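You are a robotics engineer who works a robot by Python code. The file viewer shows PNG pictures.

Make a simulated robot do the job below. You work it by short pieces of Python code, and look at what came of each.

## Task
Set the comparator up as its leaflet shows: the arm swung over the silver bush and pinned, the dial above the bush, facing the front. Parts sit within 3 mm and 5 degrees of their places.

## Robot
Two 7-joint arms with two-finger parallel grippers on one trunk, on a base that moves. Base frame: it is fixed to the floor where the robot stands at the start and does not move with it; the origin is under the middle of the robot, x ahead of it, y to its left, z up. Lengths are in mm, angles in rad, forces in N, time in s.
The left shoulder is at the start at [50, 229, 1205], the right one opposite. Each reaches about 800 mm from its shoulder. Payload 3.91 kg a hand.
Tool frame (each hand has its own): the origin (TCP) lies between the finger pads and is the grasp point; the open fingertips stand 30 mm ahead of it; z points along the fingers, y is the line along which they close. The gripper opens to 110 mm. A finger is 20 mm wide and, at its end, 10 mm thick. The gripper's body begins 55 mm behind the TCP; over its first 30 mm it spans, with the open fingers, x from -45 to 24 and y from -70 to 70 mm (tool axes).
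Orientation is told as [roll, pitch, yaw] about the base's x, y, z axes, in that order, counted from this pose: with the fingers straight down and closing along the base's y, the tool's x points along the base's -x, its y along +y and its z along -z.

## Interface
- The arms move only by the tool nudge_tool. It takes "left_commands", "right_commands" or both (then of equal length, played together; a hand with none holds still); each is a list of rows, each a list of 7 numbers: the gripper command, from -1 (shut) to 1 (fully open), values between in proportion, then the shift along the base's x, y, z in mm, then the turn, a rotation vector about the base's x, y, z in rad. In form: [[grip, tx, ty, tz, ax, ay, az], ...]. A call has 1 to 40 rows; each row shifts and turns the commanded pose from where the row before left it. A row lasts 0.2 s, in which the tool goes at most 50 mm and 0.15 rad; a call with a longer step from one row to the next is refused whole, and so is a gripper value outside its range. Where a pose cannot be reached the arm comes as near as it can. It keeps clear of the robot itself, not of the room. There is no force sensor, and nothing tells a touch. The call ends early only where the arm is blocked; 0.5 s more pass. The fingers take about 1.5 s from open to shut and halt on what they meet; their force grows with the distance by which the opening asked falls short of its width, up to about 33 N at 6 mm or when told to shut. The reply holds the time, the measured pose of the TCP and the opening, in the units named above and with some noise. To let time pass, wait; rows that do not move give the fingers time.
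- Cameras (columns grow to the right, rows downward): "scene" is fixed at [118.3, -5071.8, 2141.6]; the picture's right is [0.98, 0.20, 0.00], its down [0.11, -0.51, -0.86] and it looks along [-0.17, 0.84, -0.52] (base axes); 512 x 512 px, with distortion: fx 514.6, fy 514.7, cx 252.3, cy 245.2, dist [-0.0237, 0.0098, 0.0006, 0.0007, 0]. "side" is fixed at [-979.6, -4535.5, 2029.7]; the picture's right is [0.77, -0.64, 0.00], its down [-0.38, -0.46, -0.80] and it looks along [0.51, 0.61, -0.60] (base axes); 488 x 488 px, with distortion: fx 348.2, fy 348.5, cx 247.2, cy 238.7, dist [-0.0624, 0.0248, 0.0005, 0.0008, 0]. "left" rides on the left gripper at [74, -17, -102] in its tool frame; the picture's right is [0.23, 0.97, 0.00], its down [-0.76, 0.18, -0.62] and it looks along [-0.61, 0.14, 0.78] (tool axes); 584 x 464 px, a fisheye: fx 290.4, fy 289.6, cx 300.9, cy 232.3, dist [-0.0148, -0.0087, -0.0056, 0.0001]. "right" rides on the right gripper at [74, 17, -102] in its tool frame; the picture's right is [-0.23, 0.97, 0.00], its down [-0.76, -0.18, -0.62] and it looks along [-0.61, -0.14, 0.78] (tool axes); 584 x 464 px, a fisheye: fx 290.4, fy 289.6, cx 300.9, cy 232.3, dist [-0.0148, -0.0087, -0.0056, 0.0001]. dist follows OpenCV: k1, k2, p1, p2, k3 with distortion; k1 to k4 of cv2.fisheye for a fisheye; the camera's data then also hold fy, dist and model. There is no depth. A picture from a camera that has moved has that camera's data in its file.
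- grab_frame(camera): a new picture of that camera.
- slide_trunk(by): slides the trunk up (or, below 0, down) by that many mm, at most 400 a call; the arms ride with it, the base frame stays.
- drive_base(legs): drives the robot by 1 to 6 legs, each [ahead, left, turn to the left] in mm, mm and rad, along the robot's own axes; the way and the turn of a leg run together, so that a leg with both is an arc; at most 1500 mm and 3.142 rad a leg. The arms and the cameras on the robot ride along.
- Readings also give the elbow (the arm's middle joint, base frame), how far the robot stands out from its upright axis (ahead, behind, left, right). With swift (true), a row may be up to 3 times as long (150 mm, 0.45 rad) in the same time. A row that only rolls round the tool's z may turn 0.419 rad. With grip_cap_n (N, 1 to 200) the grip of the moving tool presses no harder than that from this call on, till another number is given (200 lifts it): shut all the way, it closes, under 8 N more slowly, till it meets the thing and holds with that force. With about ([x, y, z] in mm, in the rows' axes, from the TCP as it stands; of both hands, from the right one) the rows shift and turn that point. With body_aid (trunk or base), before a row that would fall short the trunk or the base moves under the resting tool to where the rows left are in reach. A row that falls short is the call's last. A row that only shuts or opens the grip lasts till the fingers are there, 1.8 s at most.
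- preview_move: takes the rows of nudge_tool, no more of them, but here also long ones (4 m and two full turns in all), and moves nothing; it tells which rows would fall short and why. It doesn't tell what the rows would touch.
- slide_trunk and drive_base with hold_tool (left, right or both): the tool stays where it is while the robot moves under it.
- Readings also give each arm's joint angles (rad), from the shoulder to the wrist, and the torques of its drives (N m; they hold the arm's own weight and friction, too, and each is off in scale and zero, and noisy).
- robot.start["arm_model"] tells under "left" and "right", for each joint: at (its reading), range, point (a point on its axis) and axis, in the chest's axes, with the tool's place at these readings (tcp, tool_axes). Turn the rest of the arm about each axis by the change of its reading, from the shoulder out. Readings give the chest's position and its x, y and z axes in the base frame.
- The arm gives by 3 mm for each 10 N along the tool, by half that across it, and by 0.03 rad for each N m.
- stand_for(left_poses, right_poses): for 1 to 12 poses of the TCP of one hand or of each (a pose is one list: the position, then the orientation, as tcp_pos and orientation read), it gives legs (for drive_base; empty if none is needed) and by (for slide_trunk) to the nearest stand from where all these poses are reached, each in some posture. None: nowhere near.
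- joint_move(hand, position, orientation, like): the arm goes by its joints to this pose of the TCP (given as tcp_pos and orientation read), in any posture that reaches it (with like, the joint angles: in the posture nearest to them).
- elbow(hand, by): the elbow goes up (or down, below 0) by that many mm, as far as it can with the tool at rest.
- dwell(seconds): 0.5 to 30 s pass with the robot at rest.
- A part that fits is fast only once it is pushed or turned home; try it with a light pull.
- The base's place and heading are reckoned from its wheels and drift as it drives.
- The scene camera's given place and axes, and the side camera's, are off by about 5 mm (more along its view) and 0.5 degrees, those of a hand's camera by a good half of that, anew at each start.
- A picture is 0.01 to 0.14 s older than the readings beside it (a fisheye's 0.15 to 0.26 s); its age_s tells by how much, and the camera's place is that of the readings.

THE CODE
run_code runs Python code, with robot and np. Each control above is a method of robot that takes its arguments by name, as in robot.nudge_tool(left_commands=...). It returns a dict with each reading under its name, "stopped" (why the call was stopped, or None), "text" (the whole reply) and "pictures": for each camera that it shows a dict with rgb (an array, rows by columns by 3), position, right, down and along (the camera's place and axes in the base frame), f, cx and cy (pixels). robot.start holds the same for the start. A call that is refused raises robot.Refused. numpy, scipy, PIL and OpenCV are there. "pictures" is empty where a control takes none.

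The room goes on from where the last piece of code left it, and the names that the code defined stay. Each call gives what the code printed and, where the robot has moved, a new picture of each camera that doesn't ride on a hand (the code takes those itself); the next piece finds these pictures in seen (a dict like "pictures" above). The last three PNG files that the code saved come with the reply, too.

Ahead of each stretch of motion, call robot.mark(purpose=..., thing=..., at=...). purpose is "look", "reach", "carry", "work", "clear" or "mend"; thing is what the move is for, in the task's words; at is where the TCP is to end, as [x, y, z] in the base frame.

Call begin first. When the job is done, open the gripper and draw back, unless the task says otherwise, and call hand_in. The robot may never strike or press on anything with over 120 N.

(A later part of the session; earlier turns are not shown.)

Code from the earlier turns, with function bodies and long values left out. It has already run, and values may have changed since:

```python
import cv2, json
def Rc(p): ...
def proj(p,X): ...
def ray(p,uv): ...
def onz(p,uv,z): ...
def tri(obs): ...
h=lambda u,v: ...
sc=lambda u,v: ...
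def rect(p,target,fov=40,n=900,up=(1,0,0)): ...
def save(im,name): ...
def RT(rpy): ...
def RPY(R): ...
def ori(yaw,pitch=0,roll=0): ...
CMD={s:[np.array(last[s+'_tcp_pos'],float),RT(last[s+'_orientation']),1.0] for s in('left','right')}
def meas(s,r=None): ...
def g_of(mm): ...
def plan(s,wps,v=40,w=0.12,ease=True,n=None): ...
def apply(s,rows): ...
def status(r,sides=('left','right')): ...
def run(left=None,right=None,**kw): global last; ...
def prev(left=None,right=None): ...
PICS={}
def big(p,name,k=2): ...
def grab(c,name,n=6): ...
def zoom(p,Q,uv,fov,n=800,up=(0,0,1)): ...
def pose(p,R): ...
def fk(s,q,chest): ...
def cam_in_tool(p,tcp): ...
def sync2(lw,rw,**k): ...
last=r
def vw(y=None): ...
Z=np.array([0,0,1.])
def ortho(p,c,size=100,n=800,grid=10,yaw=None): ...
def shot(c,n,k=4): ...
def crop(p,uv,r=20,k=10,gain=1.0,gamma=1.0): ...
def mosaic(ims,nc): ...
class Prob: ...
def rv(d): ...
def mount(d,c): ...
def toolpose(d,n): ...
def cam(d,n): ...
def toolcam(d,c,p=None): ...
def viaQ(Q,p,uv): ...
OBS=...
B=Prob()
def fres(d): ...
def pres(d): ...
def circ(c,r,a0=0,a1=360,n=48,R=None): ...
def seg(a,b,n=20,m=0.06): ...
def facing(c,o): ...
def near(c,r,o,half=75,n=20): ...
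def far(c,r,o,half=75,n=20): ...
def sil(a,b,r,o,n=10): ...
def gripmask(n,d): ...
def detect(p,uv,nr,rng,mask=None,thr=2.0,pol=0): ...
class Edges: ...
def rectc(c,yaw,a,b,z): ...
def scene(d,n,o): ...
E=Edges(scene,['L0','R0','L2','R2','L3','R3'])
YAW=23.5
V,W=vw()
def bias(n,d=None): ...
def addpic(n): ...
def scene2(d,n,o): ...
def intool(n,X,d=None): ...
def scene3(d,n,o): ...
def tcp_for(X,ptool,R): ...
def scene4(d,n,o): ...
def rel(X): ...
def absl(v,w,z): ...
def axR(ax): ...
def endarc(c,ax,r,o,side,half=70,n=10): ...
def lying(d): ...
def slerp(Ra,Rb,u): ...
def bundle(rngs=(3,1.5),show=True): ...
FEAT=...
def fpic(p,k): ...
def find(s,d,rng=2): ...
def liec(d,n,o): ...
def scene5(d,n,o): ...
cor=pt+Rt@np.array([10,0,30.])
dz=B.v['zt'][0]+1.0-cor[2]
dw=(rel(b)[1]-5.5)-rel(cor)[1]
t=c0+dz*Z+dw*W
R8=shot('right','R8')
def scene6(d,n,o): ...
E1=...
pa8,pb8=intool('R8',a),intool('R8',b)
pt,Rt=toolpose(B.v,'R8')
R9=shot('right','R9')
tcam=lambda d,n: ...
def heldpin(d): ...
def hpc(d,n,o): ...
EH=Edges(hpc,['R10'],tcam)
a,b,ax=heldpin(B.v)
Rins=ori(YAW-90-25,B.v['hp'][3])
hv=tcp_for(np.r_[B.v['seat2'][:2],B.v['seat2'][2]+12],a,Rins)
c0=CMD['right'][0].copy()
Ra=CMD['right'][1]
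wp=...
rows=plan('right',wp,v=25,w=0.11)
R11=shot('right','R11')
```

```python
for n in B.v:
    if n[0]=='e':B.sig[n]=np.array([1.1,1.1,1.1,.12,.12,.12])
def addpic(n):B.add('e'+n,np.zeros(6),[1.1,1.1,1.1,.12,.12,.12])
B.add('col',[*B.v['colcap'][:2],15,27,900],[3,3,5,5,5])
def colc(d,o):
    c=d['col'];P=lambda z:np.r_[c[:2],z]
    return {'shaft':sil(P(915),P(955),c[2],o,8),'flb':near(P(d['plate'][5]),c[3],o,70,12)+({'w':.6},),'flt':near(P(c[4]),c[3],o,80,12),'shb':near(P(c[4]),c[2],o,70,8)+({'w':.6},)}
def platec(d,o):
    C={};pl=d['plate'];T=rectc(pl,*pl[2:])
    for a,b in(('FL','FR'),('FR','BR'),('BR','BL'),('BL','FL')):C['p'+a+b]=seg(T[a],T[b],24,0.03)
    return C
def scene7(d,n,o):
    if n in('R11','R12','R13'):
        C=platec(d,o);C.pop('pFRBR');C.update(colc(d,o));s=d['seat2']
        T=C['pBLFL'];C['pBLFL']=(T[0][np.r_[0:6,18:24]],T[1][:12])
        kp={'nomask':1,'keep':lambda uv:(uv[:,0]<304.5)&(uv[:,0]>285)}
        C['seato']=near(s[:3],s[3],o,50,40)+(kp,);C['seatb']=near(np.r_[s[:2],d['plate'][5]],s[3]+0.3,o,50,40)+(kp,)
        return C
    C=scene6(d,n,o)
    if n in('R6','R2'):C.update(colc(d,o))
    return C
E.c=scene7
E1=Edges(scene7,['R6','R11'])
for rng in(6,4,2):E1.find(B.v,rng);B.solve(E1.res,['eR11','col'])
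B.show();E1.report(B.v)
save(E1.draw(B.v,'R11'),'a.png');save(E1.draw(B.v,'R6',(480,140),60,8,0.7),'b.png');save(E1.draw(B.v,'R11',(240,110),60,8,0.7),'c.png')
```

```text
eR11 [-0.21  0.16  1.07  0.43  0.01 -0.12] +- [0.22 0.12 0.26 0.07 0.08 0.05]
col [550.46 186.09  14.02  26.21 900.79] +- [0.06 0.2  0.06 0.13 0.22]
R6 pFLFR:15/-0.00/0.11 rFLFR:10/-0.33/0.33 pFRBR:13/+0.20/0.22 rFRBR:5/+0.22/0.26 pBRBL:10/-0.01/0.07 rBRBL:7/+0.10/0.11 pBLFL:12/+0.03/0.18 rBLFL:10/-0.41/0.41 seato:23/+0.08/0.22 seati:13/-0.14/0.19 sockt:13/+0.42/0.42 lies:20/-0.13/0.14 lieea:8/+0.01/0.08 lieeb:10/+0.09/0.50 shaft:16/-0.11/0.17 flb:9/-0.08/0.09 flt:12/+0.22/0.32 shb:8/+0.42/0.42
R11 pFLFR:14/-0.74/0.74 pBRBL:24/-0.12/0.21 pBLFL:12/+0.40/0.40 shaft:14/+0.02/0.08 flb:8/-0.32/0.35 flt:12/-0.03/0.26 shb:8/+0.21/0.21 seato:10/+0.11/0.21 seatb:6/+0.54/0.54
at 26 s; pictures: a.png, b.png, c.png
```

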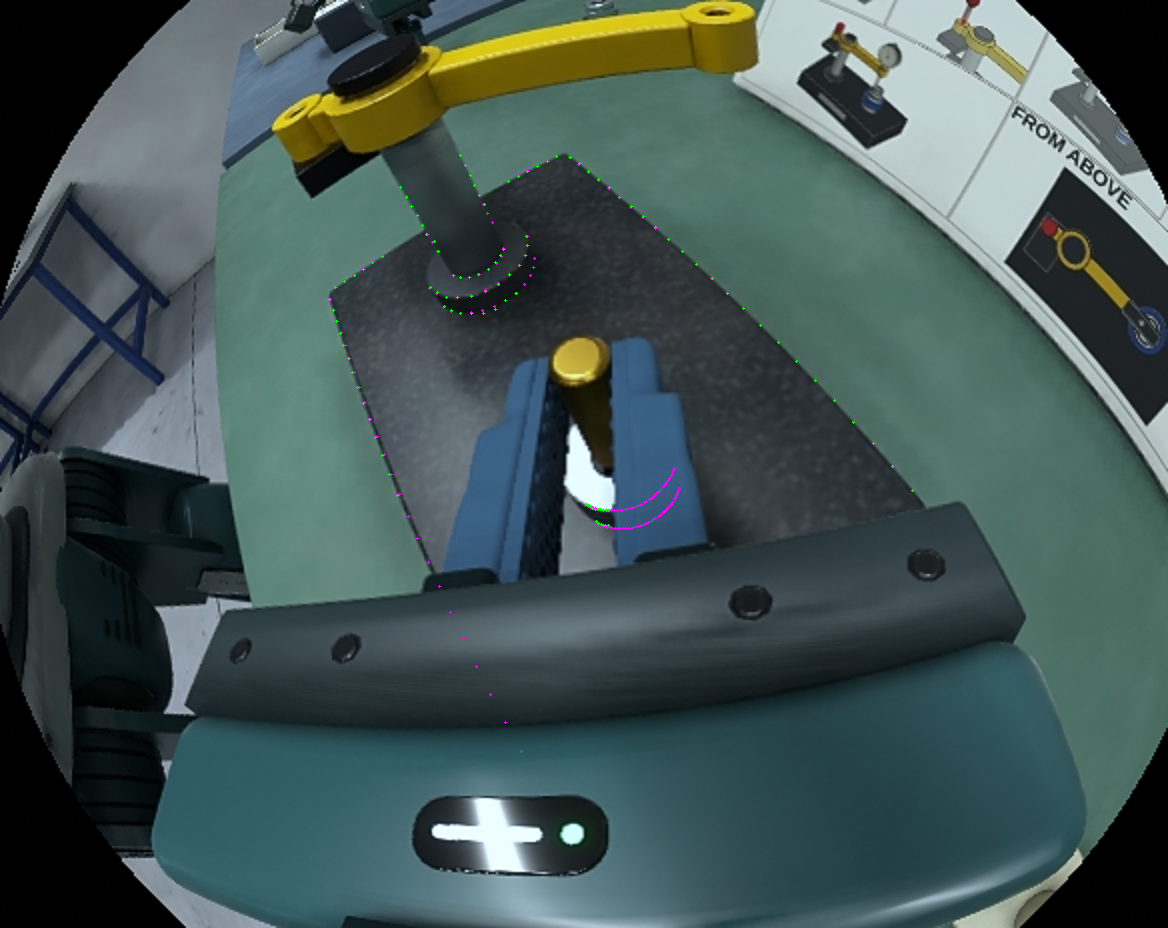

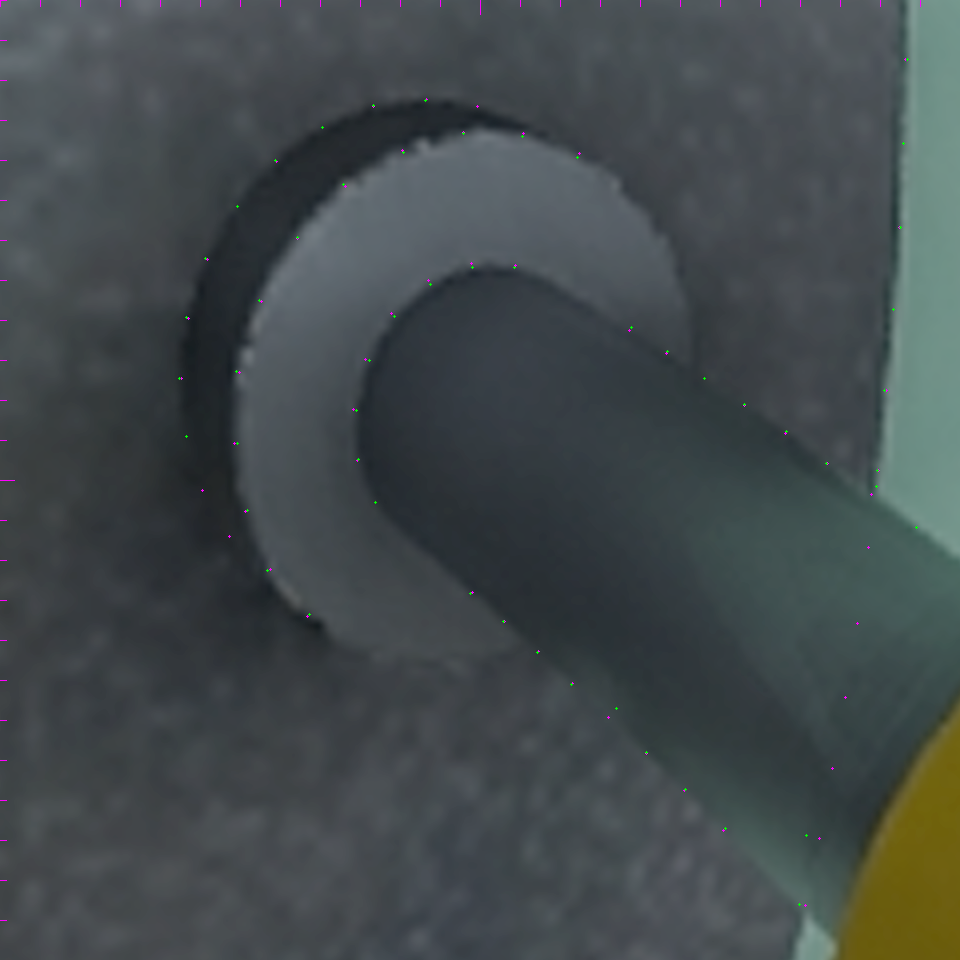

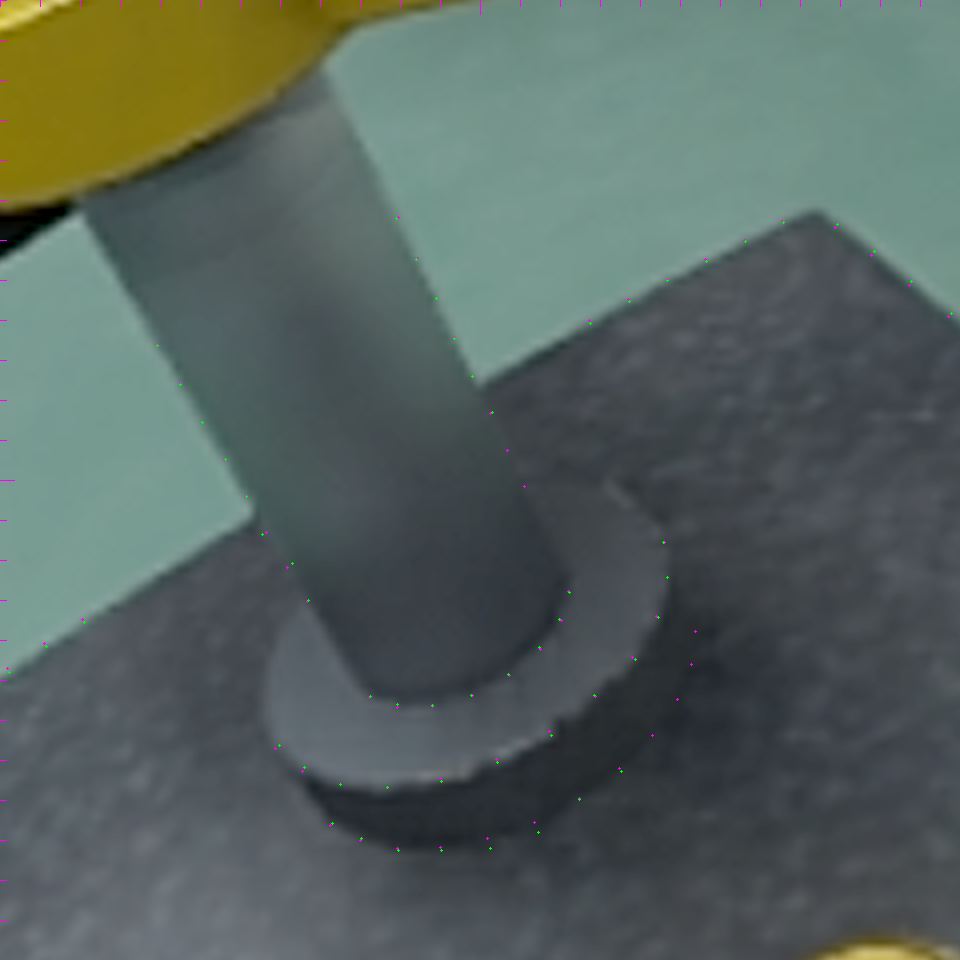

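```python
FEAT['green']=lambda I:600*np.clip((I[...,1]-(I[...,0]+I[...,2])/2)/(I[...,1]+15),-0.02,0.12)
B.add('ch',[1.5],[0.7]);B.v['plate'][3:5]+=1.5;B.v['plate'][5]+=0.5
def platec(d,o,n=20):
    C={};pl=d['plate'];c=d['ch'][0];v,w=vw(pl[2])
    To=rectc(pl,pl[2],pl[3],pl[4],pl[5]-c);Ti=rectc(pl,pl[2],pl[3]-2*c,pl[4]-2*c,pl[5]);Bo=rectc(pl,*pl[2:5],d['zt'][0])
    for a,b,nn in(('FL','FR',-v),('FR','BR',-w),('BR','BL',v),('BL','FL',w)):
        out=(o-To[a])@nn;hh=o[2]-pl[5]
        if out>12:C['pb'+a+b]=seg(Bo[a],Bo[b],n,0.03)+({'w':0.6},)
        elif out<-12:
            T=To if -out<hh else Ti
            C['p'+a+b]=seg(T[a],T[b],n,0.03)+({'thr':4},)
    return C
def sub(cv,idx):return (cv[0][idx],cv[1][idx])+tuple(cv[2:])
FIXO={}
def scene8(d,n,o):
    C=scene7(d,n,o)
    for k in[k for k in C if k[0]=='p']:C.pop(k)
    of=FIXO.setdefault(n,o.copy())
    if n not in('L1','L3','L4'):
        Pc=platec(d,of)
        if n in('R7','R8'):
            Pc={k:x for k,x in Pc.items() if k!='pBLFL'}
            Pc['pFLFR']=sub(Pc['pFLFR'],np.s_[14:]);Pc['pBRBL']=sub(Pc['pBRBL'],np.s_[:6])
        if n in('R11','R12','R13'):
            Pc.pop('pFRBR',None);Pc.pop('pbFRBR',None);Pc['pBLFL']=sub(Pc['pBLFL'],np.r_[0:6,15:20])
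        C.update(Pc)
    s=d['seat2']
    if 'seatb' in C:C['seatb']=near(np.r_[s[:2],d['plate'][5]],d['seatr'][0],o,50,40)+(C['seatb'][2],)
    if n in('R2','R6'):C['seatb']=near(np.r_[s[:2],d['plate'][5]],d['seatr'][0],o,50,12)
    return C
B.add('seatr',[20.2],[1]);E.c=scene8;E.names+=['R11']
def bundle(rngs=(3,1.5),show=True):
    nm=[n for n in B.v if n not in('hp',)]
    for rng in rngs:
        E.find(B.v,rng);B.solve(lambda d:np.r_[fres(d),pres(d)*0.5,E.res(d)],nm,it=6)
    if show:B.show([n for n in nm if n not in OBS and n[0]!='e'])
bundle((2,1.5,1.2));E.report(B.v);print(B.v['eR11'],bias('R11'))
EH=Edges(hpc,['R10','R11'],tcam)
EH.find(B.v,1.5);B.solve(EH.res,['hp']);B.show();EH.report(B.v)
a,b,ax=heldpin(B.v);pt,Rt=toolpose(B.v,'R11');print('tip - seat',pt+Rt@a-B.v['seat2'][:3],'axis',Rt@ax*57.3)
save(E.draw(B.v,'R11',(298,232),35,14,0.8),'c.png')
```

```text
Traceback (most recent call last):
  File "code30", line 36, in bundle
    E.find(B.v,rng);B.solve(lambda d:np.r_[fres(d),pres(d)*0.5,E.res(d)],nm,it=6)
    ~~~~~~^^^^^^^^^
  File "code25", line 15, in find
    for k,cv in s.c(d,n,q['position']).items():
                ~~~^^^^^^^^^^^^^^^^^^^
  File "code30", line 17, in scene8
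    C=scene7(d,n,o)
  File "code29", line 15, in scene7
    C=platec(d,o);C.pop('pFRBR');C.update(colc(d,o));s=d['seat2']
                  ~~~~~^^^^^^^^^
KeyError: 'pFRBR'
at 26 s; pictures: none, as the robot has not moved
```

```python
def rackc(d,o):
    C={};rk=rectc(d['rack'],*d['rack'][2:]);v,w=vw(d['rack'][2])
    for a,b,nn in(('FL','FR',-v),('FR','BR',-w),('BR','BL',v),('BL','FL',w)):
        C['r'+a+b]=seg(rk[a],rk[b],10)+({'w':0.7 if (o-rk[a])@nn<0 else 0.3},)
    return C
USE={'L0':'plate blue','R0':'plate rack brass','L2':'plate blue','L3':'blue','L4':'blue','R2':'plate rack brass sock seat col','R3':'plate rack brass sock seat','R4':'plate rack brass sock',
     'R6':'plate rack seat col lie','R7':'platR seato lie','R8':'platR seato lie','R11':'platL col slit'}
EXTRA={}
def scene(d,n,o):
    u=USE[n].split();of=FIXO.setdefault(n,o.copy());C={};s=d['seat2'];zt=d['zt'][0];zp=d['plate'][5]
    if 'plate' in u:C.update(platec(d,of))
    if 'platR' in u:
        Pc=platec(d,of);C['pFRBR']=Pc['pFRBR'];C['pFLFR']=sub(Pc['pFLFR'],np.s_[14:]);C['pBRBL']=sub(Pc['pBRBL'],np.s_[:6]);C['rFLFR']=sub(rackc(d,of)['rFLFR'],np.s_[1:])
    if 'platL' in u:
        Pc=platec(d,of);C['pFLFR']=Pc['pFLFR'];C['pBRBL']=Pc['pBRBL'];C['pBLFL']=sub(Pc['pBLFL'],np.r_[0:6,15:20])
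    if 'rack' in u:C.update(rackc(d,of))
    if 'blue' in u:
        b=d['blue2'];C['blueo']=circ(b[:3],b[3],n=32);C['bluei']=circ(b[:3],b[4],n=16);C['blueb']=near(np.r_[b[:2],zt],b[3],o,45,10)
    if 'brass' in u:
        b=d['brass2'];f=({'nomask':1,'f':'brass','thr':5},);C['brs']=sil(np.r_[b[:2],b[2]-26],np.r_[b[:2],b[2]-4],b[3],o,6)+f;C['brt']=far(b[:3]-[0,0,1.5],b[3],o,70,10)+f
    if 'sock' in u:
        k=d['sock'];C['sockb']=near(np.r_[k[:2],d['rack'][5]],k[3],o,60,14);C['sockt']=near(k[:3],k[3],o,100,20)+({'w':.5},)
    if 'seat' in u:C['seato']=circ(s[:3],s[3],n=32);C['seati']=circ(s[:3],s[4],n=16)+({'w':.5},);C['seatb']=near(np.r_[s[:2],zp],d['seatr'][0],o,50,12)
    if 'seato' in u:C['seato']=circ(s[:3],s[3],n=60)
    if 'col' in u:C.update(colc(d,o))
    if 'slit' in u:
        kp={'nomask':1,'keep':lambda uv:(uv[:,0]<304.5)&(uv[:,0]>285)}
        C['seato']=near(s[:3],s[3],o,50,40)+(kp,);C['seatb']=near(np.r_[s[:2],zp],d['seatr'][0],o,50,40)+(kp,)
    if 'lie' in u:
        a,b,ax,r=lying(d);f=({'f':'brass','thr':5,'nomask':1},)
        C['lies']=sil(a+4*ax,a+(43 if n!='R8' else 30)*ax,r,o,10)+f;C['lieea']=endarc(a+1.2*ax,ax,r,o,1,60)+f
        if n=='R6':C['lieeb']=endarc(b-1.2*ax,ax,r,o,-1,60)+f
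    for k in u:
        if k in EXTRA:C.update(EXTRA[k](d,n,o))
    return C
E=Edges(scene,list(USE))
bundle((2,1.5,1.2));E.report(B.v);print(B.v['eR11'],bias('R11'))
EH=Edges(hpc,['R10','R11'],tcam)
EH.find(B.v,1.5);B.solve(EH.res,['hp']);B.show();EH.report(B.v)
a,b,ax=heldpin(B.v);pt,Rt=toolpose(B.v,'R11');print('tip - seat',pt+Rt@a-B.v['seat2'][:3],'axis',Rt@ax*57.3)
save(E.draw(B.v,'R11',(298,232),35,14,0.8),'c.png')
```

```text
mleft [ 0.16 -4.62  0.19 -0.13 -0.1   0.35] +- [0.44 0.35 0.65 0.1  0.14 0.09]
mright [ 0.65  3.78  0.7   0.1  -0.28  0.02] +- [0.33 0.22 0.6  0.06 0.07 0.07]
drift [-6.07 -0.62 -0.14] +- [1.12 1.04 0.11]
fing [ 9.62 29.79  0.73] +- [0.1  0.55 0.17]
zt [850.32] +- [0.7]
plate [578.75 120.5   23.54 158.3  269.02 888.78] +- [0.43 0.4  0.07 0.29 0.42 0.69]
rack [ 741.02 -153.19   23.47   59.44  179.26  856.92] +- [0.58 0.55 0.12 0.27 0.53 0.78]
blue2 [461.37 561.99 863.44  26.68   8.25] +- [0.6  0.65 0.71 0.09 0.05]
brass2 [717.59 -98.   905.25   7.63] +- [0.6  0.47 0.89 0.05]
seat2 [603.47  63.93 905.18  19.66   8.35] +- [0.43 0.39 0.67 0.05 0.11]
sock [718.02 -97.91 871.39  15.09] +- [0.54 0.47 0.81 0.11]
lie [  16.87 -131.33    1.71   48.48    7.65] +- [0.44 0.49 0.17 0.26 0.03]
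col [550.89 185.48  13.95  25.9  900.6 ] +- [0.46 0.49 0.06 0.12 0.7 ]
ch [-0.07] +- [0.26]
seatr [19.66] +- [0.09]
L0 pbFLFR:18/-0.03/0.11 pFRBR:4/-0.04/0.10 pBRBL:12/-0.02/0.09 pbBLFL:19/-0.01/0.31 blueo:32/-0.00/0.11 bluei:16/+0.31/0.31 blueb:10/+0.07/0.07
R0 pbFLFR:20/+0.05/0.18 pFRBR:20/-0.10/0.11 pBRBL:7/+0.20/0.21 pBLFL:14/-0.09/0.19 rFLFR:10/-0.18/0.18 rFRBR:8/-0.06/0.06 rBRBL:9/+0.07/0.10 rBLFL:10/-0.22/0.22 brs:12/-0.02/0.14 brt:10/+0.04/0.05
L2 pBRBL:3/-0.05/0.05 pbBLFL:10/-0.02/0.12 blueo:32/-0.01/0.14 bluei:16/-0.05/0.10 blueb:8/-0.09/0.09
L3 blueo:32/+0.02/0.19 bluei:16/-0.06/0.28 blueb:10/-0.03/0.05
L4 blueo:32/-0.03/0.19 bluei:16/+0.13/0.37 blueb:10/+0.05/0.11
R2 pbFRBR:20/-0.26/0.26 pBRBL:16/+0.02/0.04 pBLFL:6/+0.03/0.04 rFLFR:10/+0.21/0.21 rFRBR:8/+0.18/0.25 rBRBL:8/+0.06/0.10 rBLFL:10/+0.03/0.16 brs:12/+0.02/0.17 brt:10/+0.02/0.09 sockb:14/+0.02/0.07 sockt:19/-0.26/0.34 seato:32/-0.02/0.08 seati:16/-0.03/0.12 seatb:10/+0.26/0.26 shaft:4/+0.14/0.27 flb:12/+0.09/0.13 flt:12/-0.00/0.14 shb:8/+0.34/0.40
R3 pbFRBR:16/+0.35/0.35 pBRBL:9/-0.00/0.07 rFLFR:10/+0.26/0.26 rFRBR:5/-0.13/0.13 rBRBL:5/-0.10/0.10 rBLFL:9/-0.08/0.16 brs:11/+0.56/0.56 brt:10/-0.01/0.05 sockb:14/-0.05/0.07 sockt:20/+0.04/0.23 seato:12/-0.04/0.08 seati:1/+0.11/0.11 seatb:5/-0.81/0.81
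R4 pbFRBR:16/+0.04/0.05 pBRBL:7/+0.02/0.05 rFLFR:10/+0.03/0.12 rFRBR:6/+0.11/0.13 rBRBL:3/+0.14/0.14 rBLFL:5/+0.07/0.07 brs:8/-0.31/0.48 brt:10/-0.10/0.13 sockb:14/+0.02/0.08 sockt:17/+0.10/0.15
R6 pFRBR:15/+0.10/0.10 pBRBL:12/+0.06/0.13 pBLFL:12/-0.02/0.19 rFLFR:10/+0.11/0.11 rFRBR:5/+0.27/0.32 rBRBL:7/-0.04/0.04 rBLFL:10/-0.18/0.18 seato:23/-0.12/0.20 seati:13/-0.09/0.25 seatb:12/-0.01/0.11 shaft:15/-0.16/0.21 flb:10/+0.07/0.07 flt:12/+0.03/0.18 shb:8/+0.47/0.47 lies:20/-0.12/0.12 lieea:10/-0.46/0.46 lieeb:10/+0.04/0.46
R7 pFRBR:18/-0.05/0.10 pFLFR:3/-0.09/0.35 pBRBL:3/-0.04/0.04 rFLFR:9/-0.07/0.15 seato:21/+0.01/0.10 lies:20/+0.10/0.11 lieea:10/+0.04/0.22
R8 pFRBR:13/-0.08/0.12 pFLFR:4/+0.22/0.35 pBRBL:4/-0.00/0.08 rFLFR:5/-0.26/0.26 seato:25/+0.01/0.10 lies:20/-0.20/0.24 lieea:10/+0.36/0.44
R11 pFLFR:12/-0.05/0.06 pBRBL:20/-0.02/0.05 pBLFL:11/+0.17/0.17 shaft:14/-0.04/0.11 flb:8/+0.05/0.14 flt:12/-0.07/0.25 shb:8/+0.33/0.33 seato:10/+0.08/0.22 seatb:6/+0.04/0.09
[ 0.27 -0.13  1.37  0.19  0.11 -0.05] (array([ 1.75, -3.71, -1.17]), array([0.19, 0.13, 0.27]))
hp [11.83  0.11 21.41 64.96] +- [0.22 0.1  0.52 0.27]
R10 s:10/-0.11/0.11 ea:6/+0.18/0.18 eb:16/-0.08/0.19
R11 s:3/+0.69/0.69 ea:6/-0.63/0.63 eb:8/+0.35/0.35
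tip - seat [ 1.56 -3.35 11.63] axis [ -0.13   0.2  -57.3 ]
at 26 s; pictures: c.png
```

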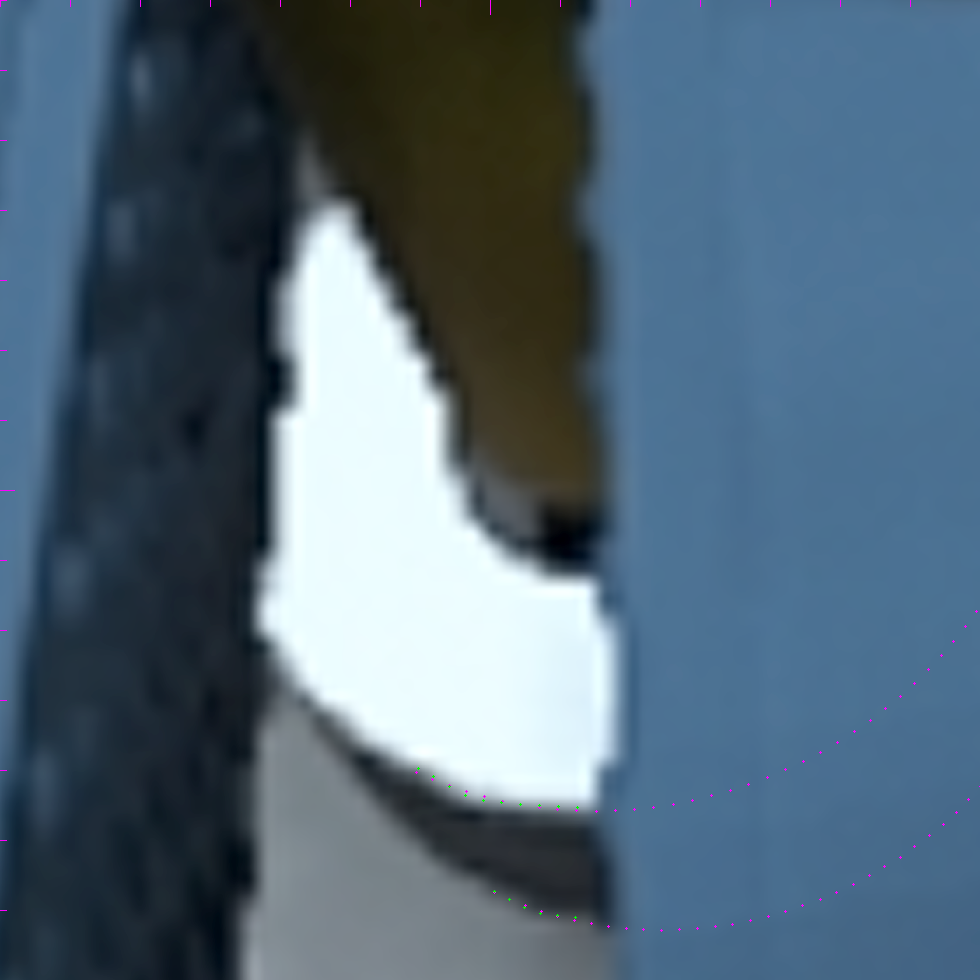

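```python
off=pt+Rt@a-B.v['seat2'][:3];t=CMD['right'][0]-off+[0,0,2.5]
robot.mark(purpose='carry',thing='brass pin',at=t.tolist())
run(right=plan('right',[(t,None,-1)],v=5,ease=False))
R12=shot('right','R12');addpic('R12');USE['R12']='platL col slit2';USE['R11']='platL col slit2'
def slit2(d,n,o):
    s=d['seat2'];kp={'nomask':1,'keep':lambda uv:(uv[:,0]<304.5)&(uv[:,0]>285)&(uv[:,1]>240)}
    return {'seato':near(s[:3],s[3]+0.2,o,100,60)+(kp,),'seatb':near(np.r_[s[:2],d['plate'][5]],d['seatr'][0],o,70,50)+(kp,)}
EXTRA['slit2']=slit2
def locate(n,rngs=(3,1.5,1.2),extra=()):
    E1=Edges(scene,[n])
    for rng in rngs:E1.find(B.v,rng);B.solve(E1.res,['e'+n]+list(extra))
    E1.report(B.v);print(n,'e',B.v['e'+n],'+-',B.sd['e'+n],'bias',bias(n));return E1
E1=locate('R12')
pt,Rt=toolpose(B.v,'R12');print('tip - seat',pt+Rt@a-B.v['seat2'][:3],'axis',Rt@ax*57.3)
im=E1.draw(B.v,'R12',(298,232),35,14,0.8)
def overlay(im,q,P,uv,r,k,col=(255,0,0)):
    for x in (proj(q,P)-np.array(uv))*k+(2*r*k-1)/2:cv2.circle(im,tuple(np.int32(np.round(x)).tolist()),1,col,-1)
q=cam(B.v,'R12');overlay(im,q,circ(B.v['seat2'][:3],8.5)[0],(298,232),35,14);overlay(im,q,circ(pt+Rt@a+[0,0,1.2],7.5)[0],(298,232),35,14,(255,255,0))
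save(im,'c.png')
```

```text
t 26.6 stopped None
right pos [602.3  41.  953.1] rpy [ -0.06  64.86 -91.21] open 13.9 | err [ 1.11 -2.09 -1.01] [-0.11  0.03  0.34]
   q [0.97, 1.35, -1.57, 2.14, -0.63, 0.25, -1.5] tq [6.21, 4.43, 6.54, 4.05, 0.19, -0.08, 0.11] elbow [503.6, -386.5, 1159.8]
R12 cam in tool [  74.79   16.21 -103.57] in cmd [  73.23   17.79 -104.77]
R12 pFLFR:12/-0.03/0.11 pBRBL:20/-0.05/0.09 pBLFL:11/+0.13/0.13 shaft:16/-0.03/0.15 flb:7/+0.20/0.20 flt:12/-0.07/0.15 shb:8/+0.44/0.44 seato:13/+0.36/0.36 seatb:12/-0.27/0.27
R12 e [ 0.35 -1.14 -0.06  0.19  0.06  0.1 ] +- [0.15 0.12 0.19 0.06 0.06 0.04] bias (array([ 0.94, -4.06,  0.4 ]), array([0.18, 0.02, 0.29]))
tip - seat [-0.73 -0.35  4.06] axis [ -0.02   0.19 -57.3 ]
at 27 s; pictures: scene, side, c.png
```

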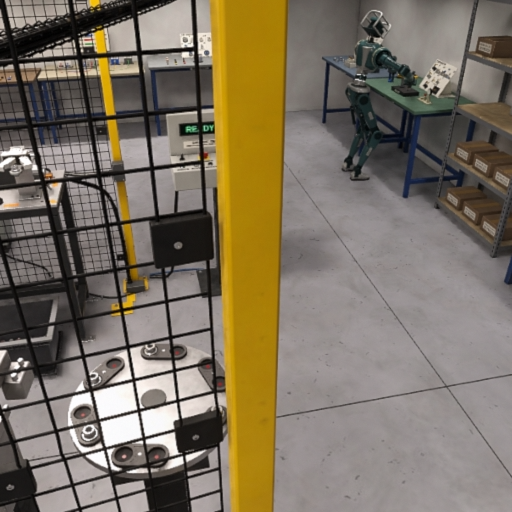

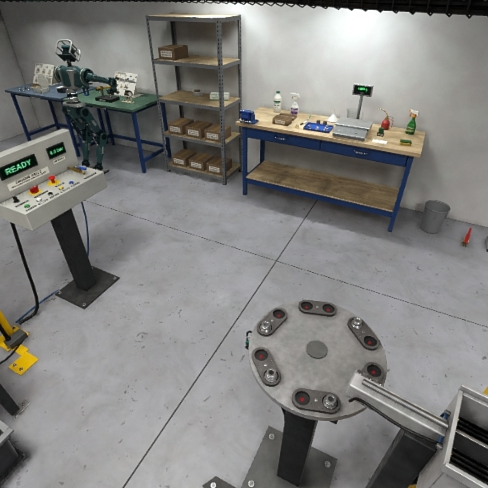

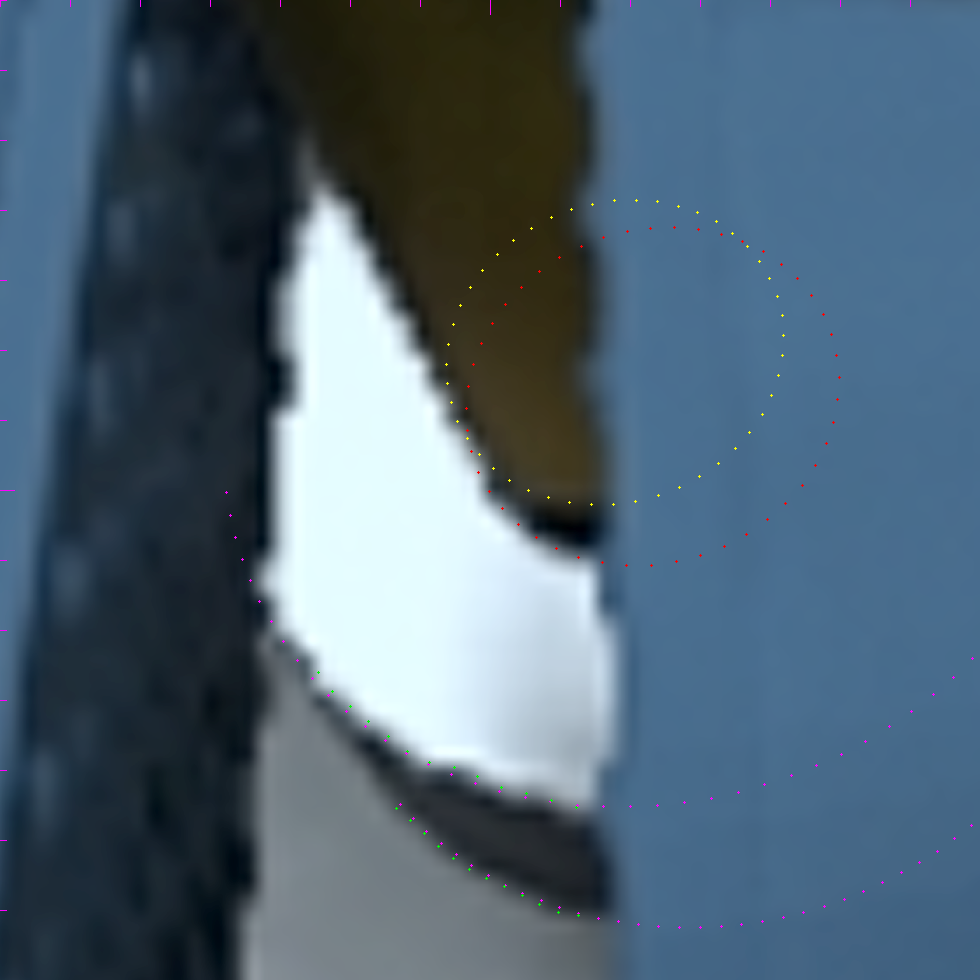

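```python
robot.mark(purpose='carry',thing='brass pin',at=(CMD['right'][0]+[0.7,0.35,-20]).tolist())
run(right=[[-1,0.7,0.35,-2,0,0,0]]+[[-1,0,0,-2.5,0,0,0]]*4)
R13=shot('right','R13');addpic('R13');USE['R13']='platL col slit2'
E1=locate('R13')
pt,Rt=toolpose(B.v,'R13');print('tip - seat',pt+Rt@a-B.v['seat2'][:3],'axis',Rt@ax*57.3)
save(np.hstack([crop(R12,(295,212),50,9),crop(R13,(295,212),50,9)]),'c.png')
```

```text
t 28.0 stopped None
right pos [603.3  41.9 942.6] rpy [  0.29  64.8  -91.1 ] open 13.9 | err [ 1.41 -1.54  0.49] [-0.17 -0.12  0.14]
   q [0.92, 1.33, -1.54, 2.11, -0.6, 0.25, -1.56] tq [5.59, 3.26, 6.25, 4.97, 0.25, 0.06, 0.12] elbow [502.7, -380.6, 1154.0]
R13 cam in tool [  71.88   16.96 -104.58] in cmd [  72.04   18.33 -105.91]
R13 pFLFR:13/+0.03/0.14 pBRBL:20/-0.03/0.05 pBLFL:11/+0.22/0.22 shaft:15/-0.03/0.12 flb:9/+0.43/0.43 flt:12/-0.04/0.17 shb:8/+0.67/0.67 seato:10/+0.14/0.66 seatb:15/-0.09/0.16
R13 e [0.19 0.96 0.21 0.16 0.11 0.01] +- [0.14 0.1  0.17 0.06 0.06 0.04] bias (array([ 1.36, -3.99, -0.2 ]), array([-0.09,  0.01,  0.24]))
tip - seat [ 0.42 -0.15 -8.66] axis [ -0.01  -0.09 -57.3 ]
at 28 s; pictures: scene, side, c.png
```

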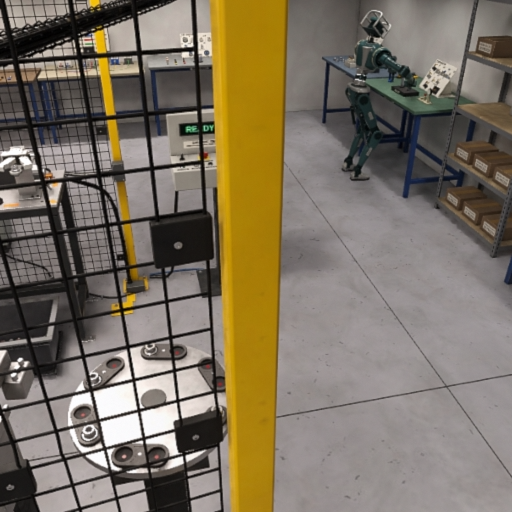

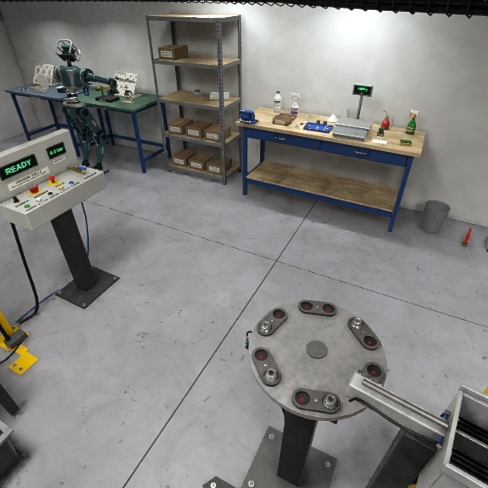

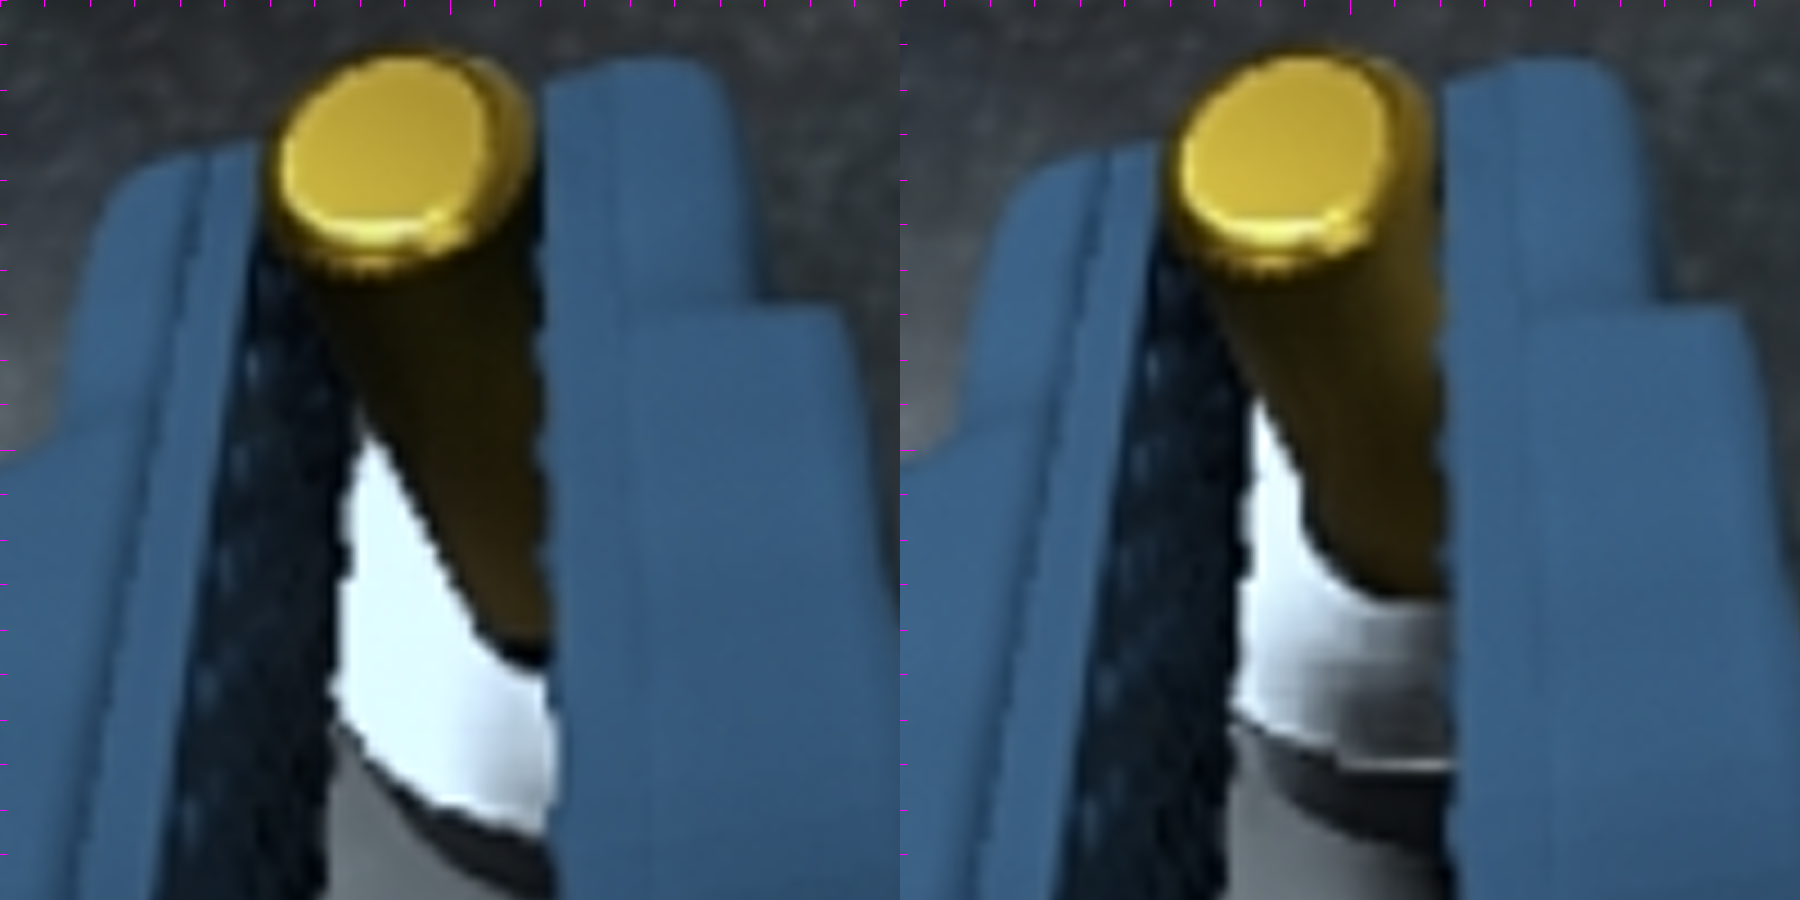

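```python
robot.mark(purpose='work',thing='brass pin',at=(CMD['right'][0]+[0,0,-10]).tolist())
run(right=[[-1,-0.1,0.03,-2.6,0,0,0]]*4)
R14=shot('right','R14');addpic('R14');USE['R14']='platL col slit2'
E1=locate('R14')
pt,Rt=toolpose(B.v,'R14');print('tip - seat',pt+Rt@a-B.v['seat2'][:3],'axis',Rt@ax*57.3)
save(np.hstack([crop(R13,(295,212),50,9),crop(R14,(295,212),50,9)]),'c.png')
```

```text
t 29.1 stopped None
right pos [602.7  40.7 935.4] rpy [  0.52  65.09 -90.81] open 13.9 | err [ 1.21 -2.86  3.69] [ 0.12 -0.22  0.22]
   q [0.87, 1.32, -1.5, 2.09, -0.56, 0.25, -1.62] tq [2.71, 3.78, 3.04, 3.09, -0.1, 0.1, -0.03] elbow [504.8, -380.3, 1149.4]
R14 cam in tool [  72.51   17.42 -102.96] in cmd [  74.53   18.54 -107.2 ]
R14 pFLFR:13/-0.02/0.09 pBRBL:20/-0.01/0.06 pBLFL:11/+0.14/0.14 shaft:14/-0.03/0.11 flb:8/+0.16/0.16 flt:12/+0.05/0.14 shb:8/+0.67/0.67 seato:7/-0.58/0.58 seatb:12/+0.24/0.24
R14 e [ 0.23  0.47  1.35 -0.05  0.1  -0.08] +- [0.14 0.1  0.16 0.05 0.05 0.04] bias (array([ 1.62, -4.02,  4.05]), array([ 0.01, -0.04,  0.19]))
tip - seat [  0.34   0.01 -14.76] axis [  0.04   0.01 -57.3 ]
at 29 s; pictures: scene, side, c.png
```

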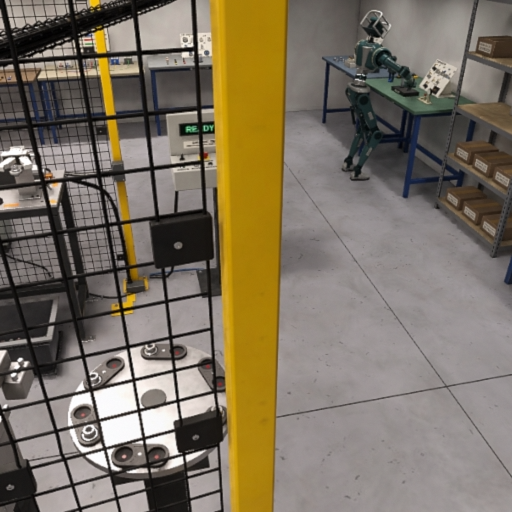

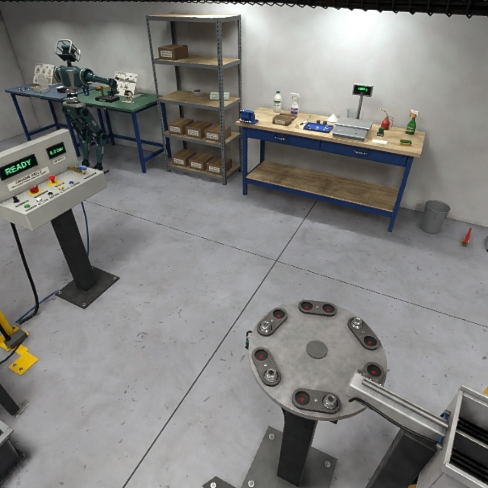

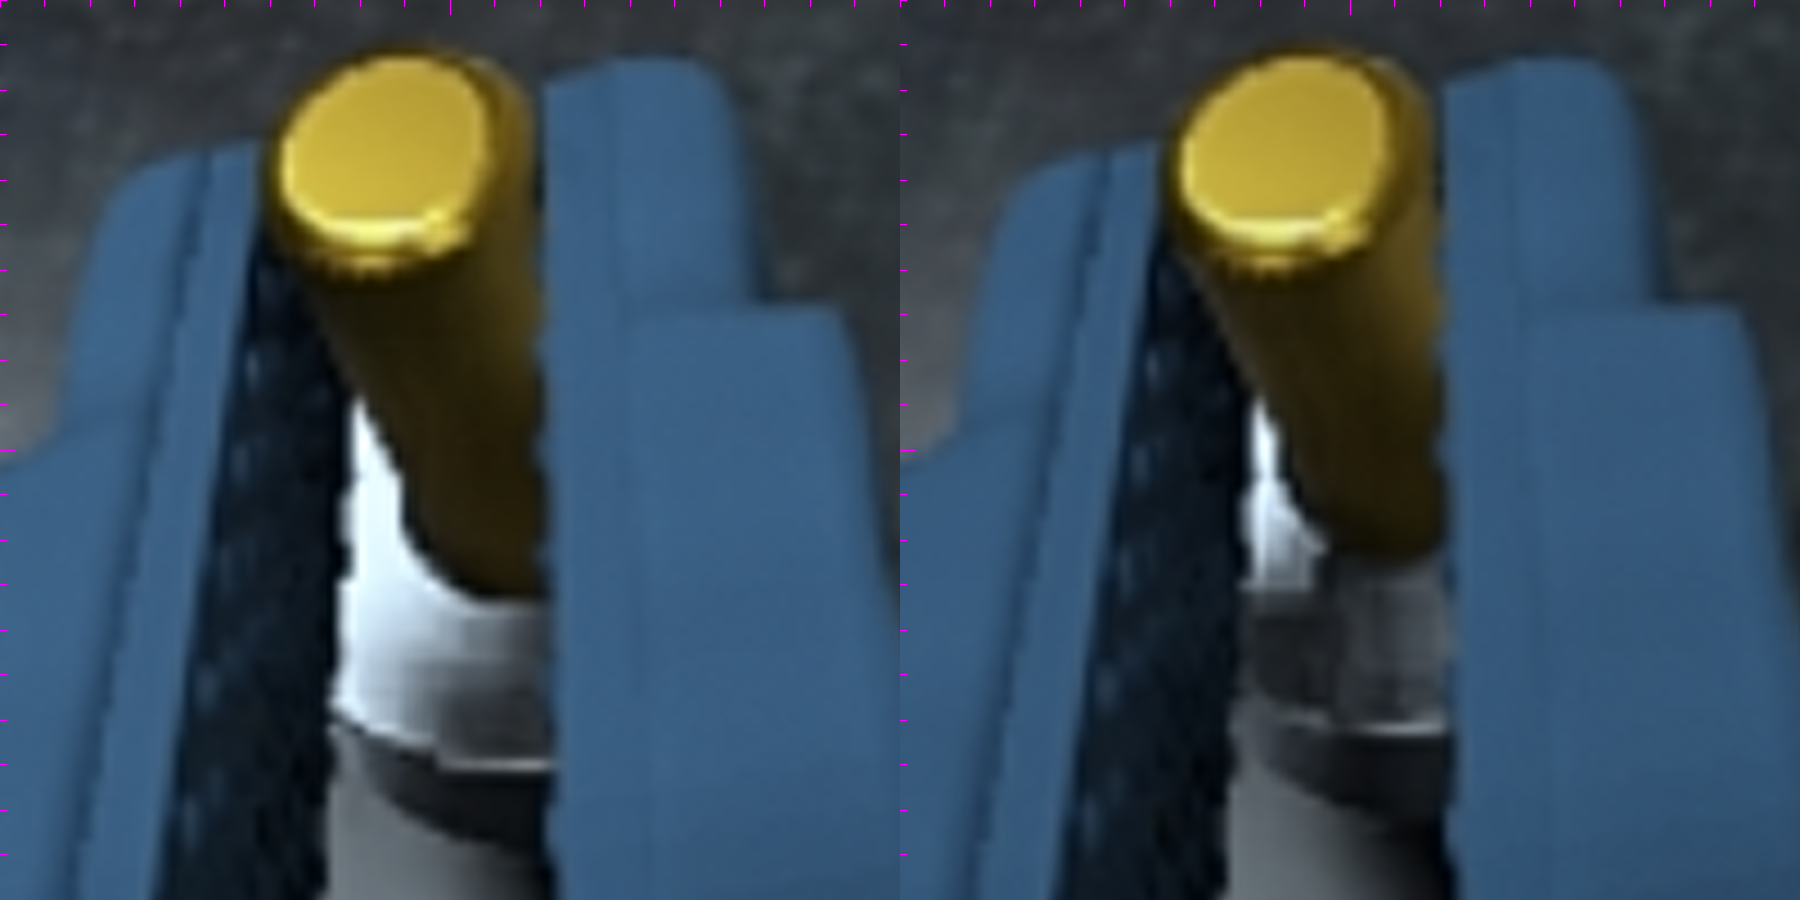

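```python
robot.mark(purpose='work',thing='brass pin',at=(CMD['right'][0]+[0,0,7]).tolist())
run(right=[[-1,0,0,3.5,0,0,0]]*2)
R15=shot('right','R15');addpic('R15');USE['R15']='platL col slit2'
E1=locate('R15')
pt,Rt=toolpose(B.v,'R15');print('tip - seat',pt+Rt@a-B.v['seat2'][:3],'axis',Rt@ax*57.3)
save(np.hstack([crop(R14,(295,212),50,9),crop(R15,(295,212),50,9)]),'c.png')
```

```text
t 29.7 stopped None
right pos [602.1  42.2 936.8] rpy [  0.23  64.69 -91.04] open 13.9 | err [ 0.61 -1.36 -1.91] [-0.28 -0.09  0.25]
   q [0.9, 1.33, -1.53, 2.11, -0.6, 0.24, -1.57] tq [6.27, 3.8, 6.77, 6.62, 0.34, 0.15, 0.16] elbow [503.2, -382.4, 1152.5]
R15 cam in tool [  72.94   16.36 -103.93] in cmd [  71.2    17.09 -103.92]
R15 pFLFR:13/-0.02/0.06 pBRBL:20/+0.00/0.06 pBLFL:11/+0.21/0.21 shaft:15/+0.02/0.09 flb:8/+0.18/0.22 flt:12/+0.15/0.17 shb:8/+0.61/0.61 seato:6/-0.50/0.50 seatb:13/+0.19/0.19
R15 e [ 1.66 -0.57 -0.75  0.1   0.05 -0.  ] +- [0.14 0.1  0.16 0.06 0.05 0.04] bias (array([ 1.63, -4.01, -2.75]), array([-0.15,  0.01,  0.12]))
tip - seat [  0.34  -0.1  -14.63] axis [ -0.01  -0.15 -57.3 ]
at 30 s; pictures: scene, side, c.png
```

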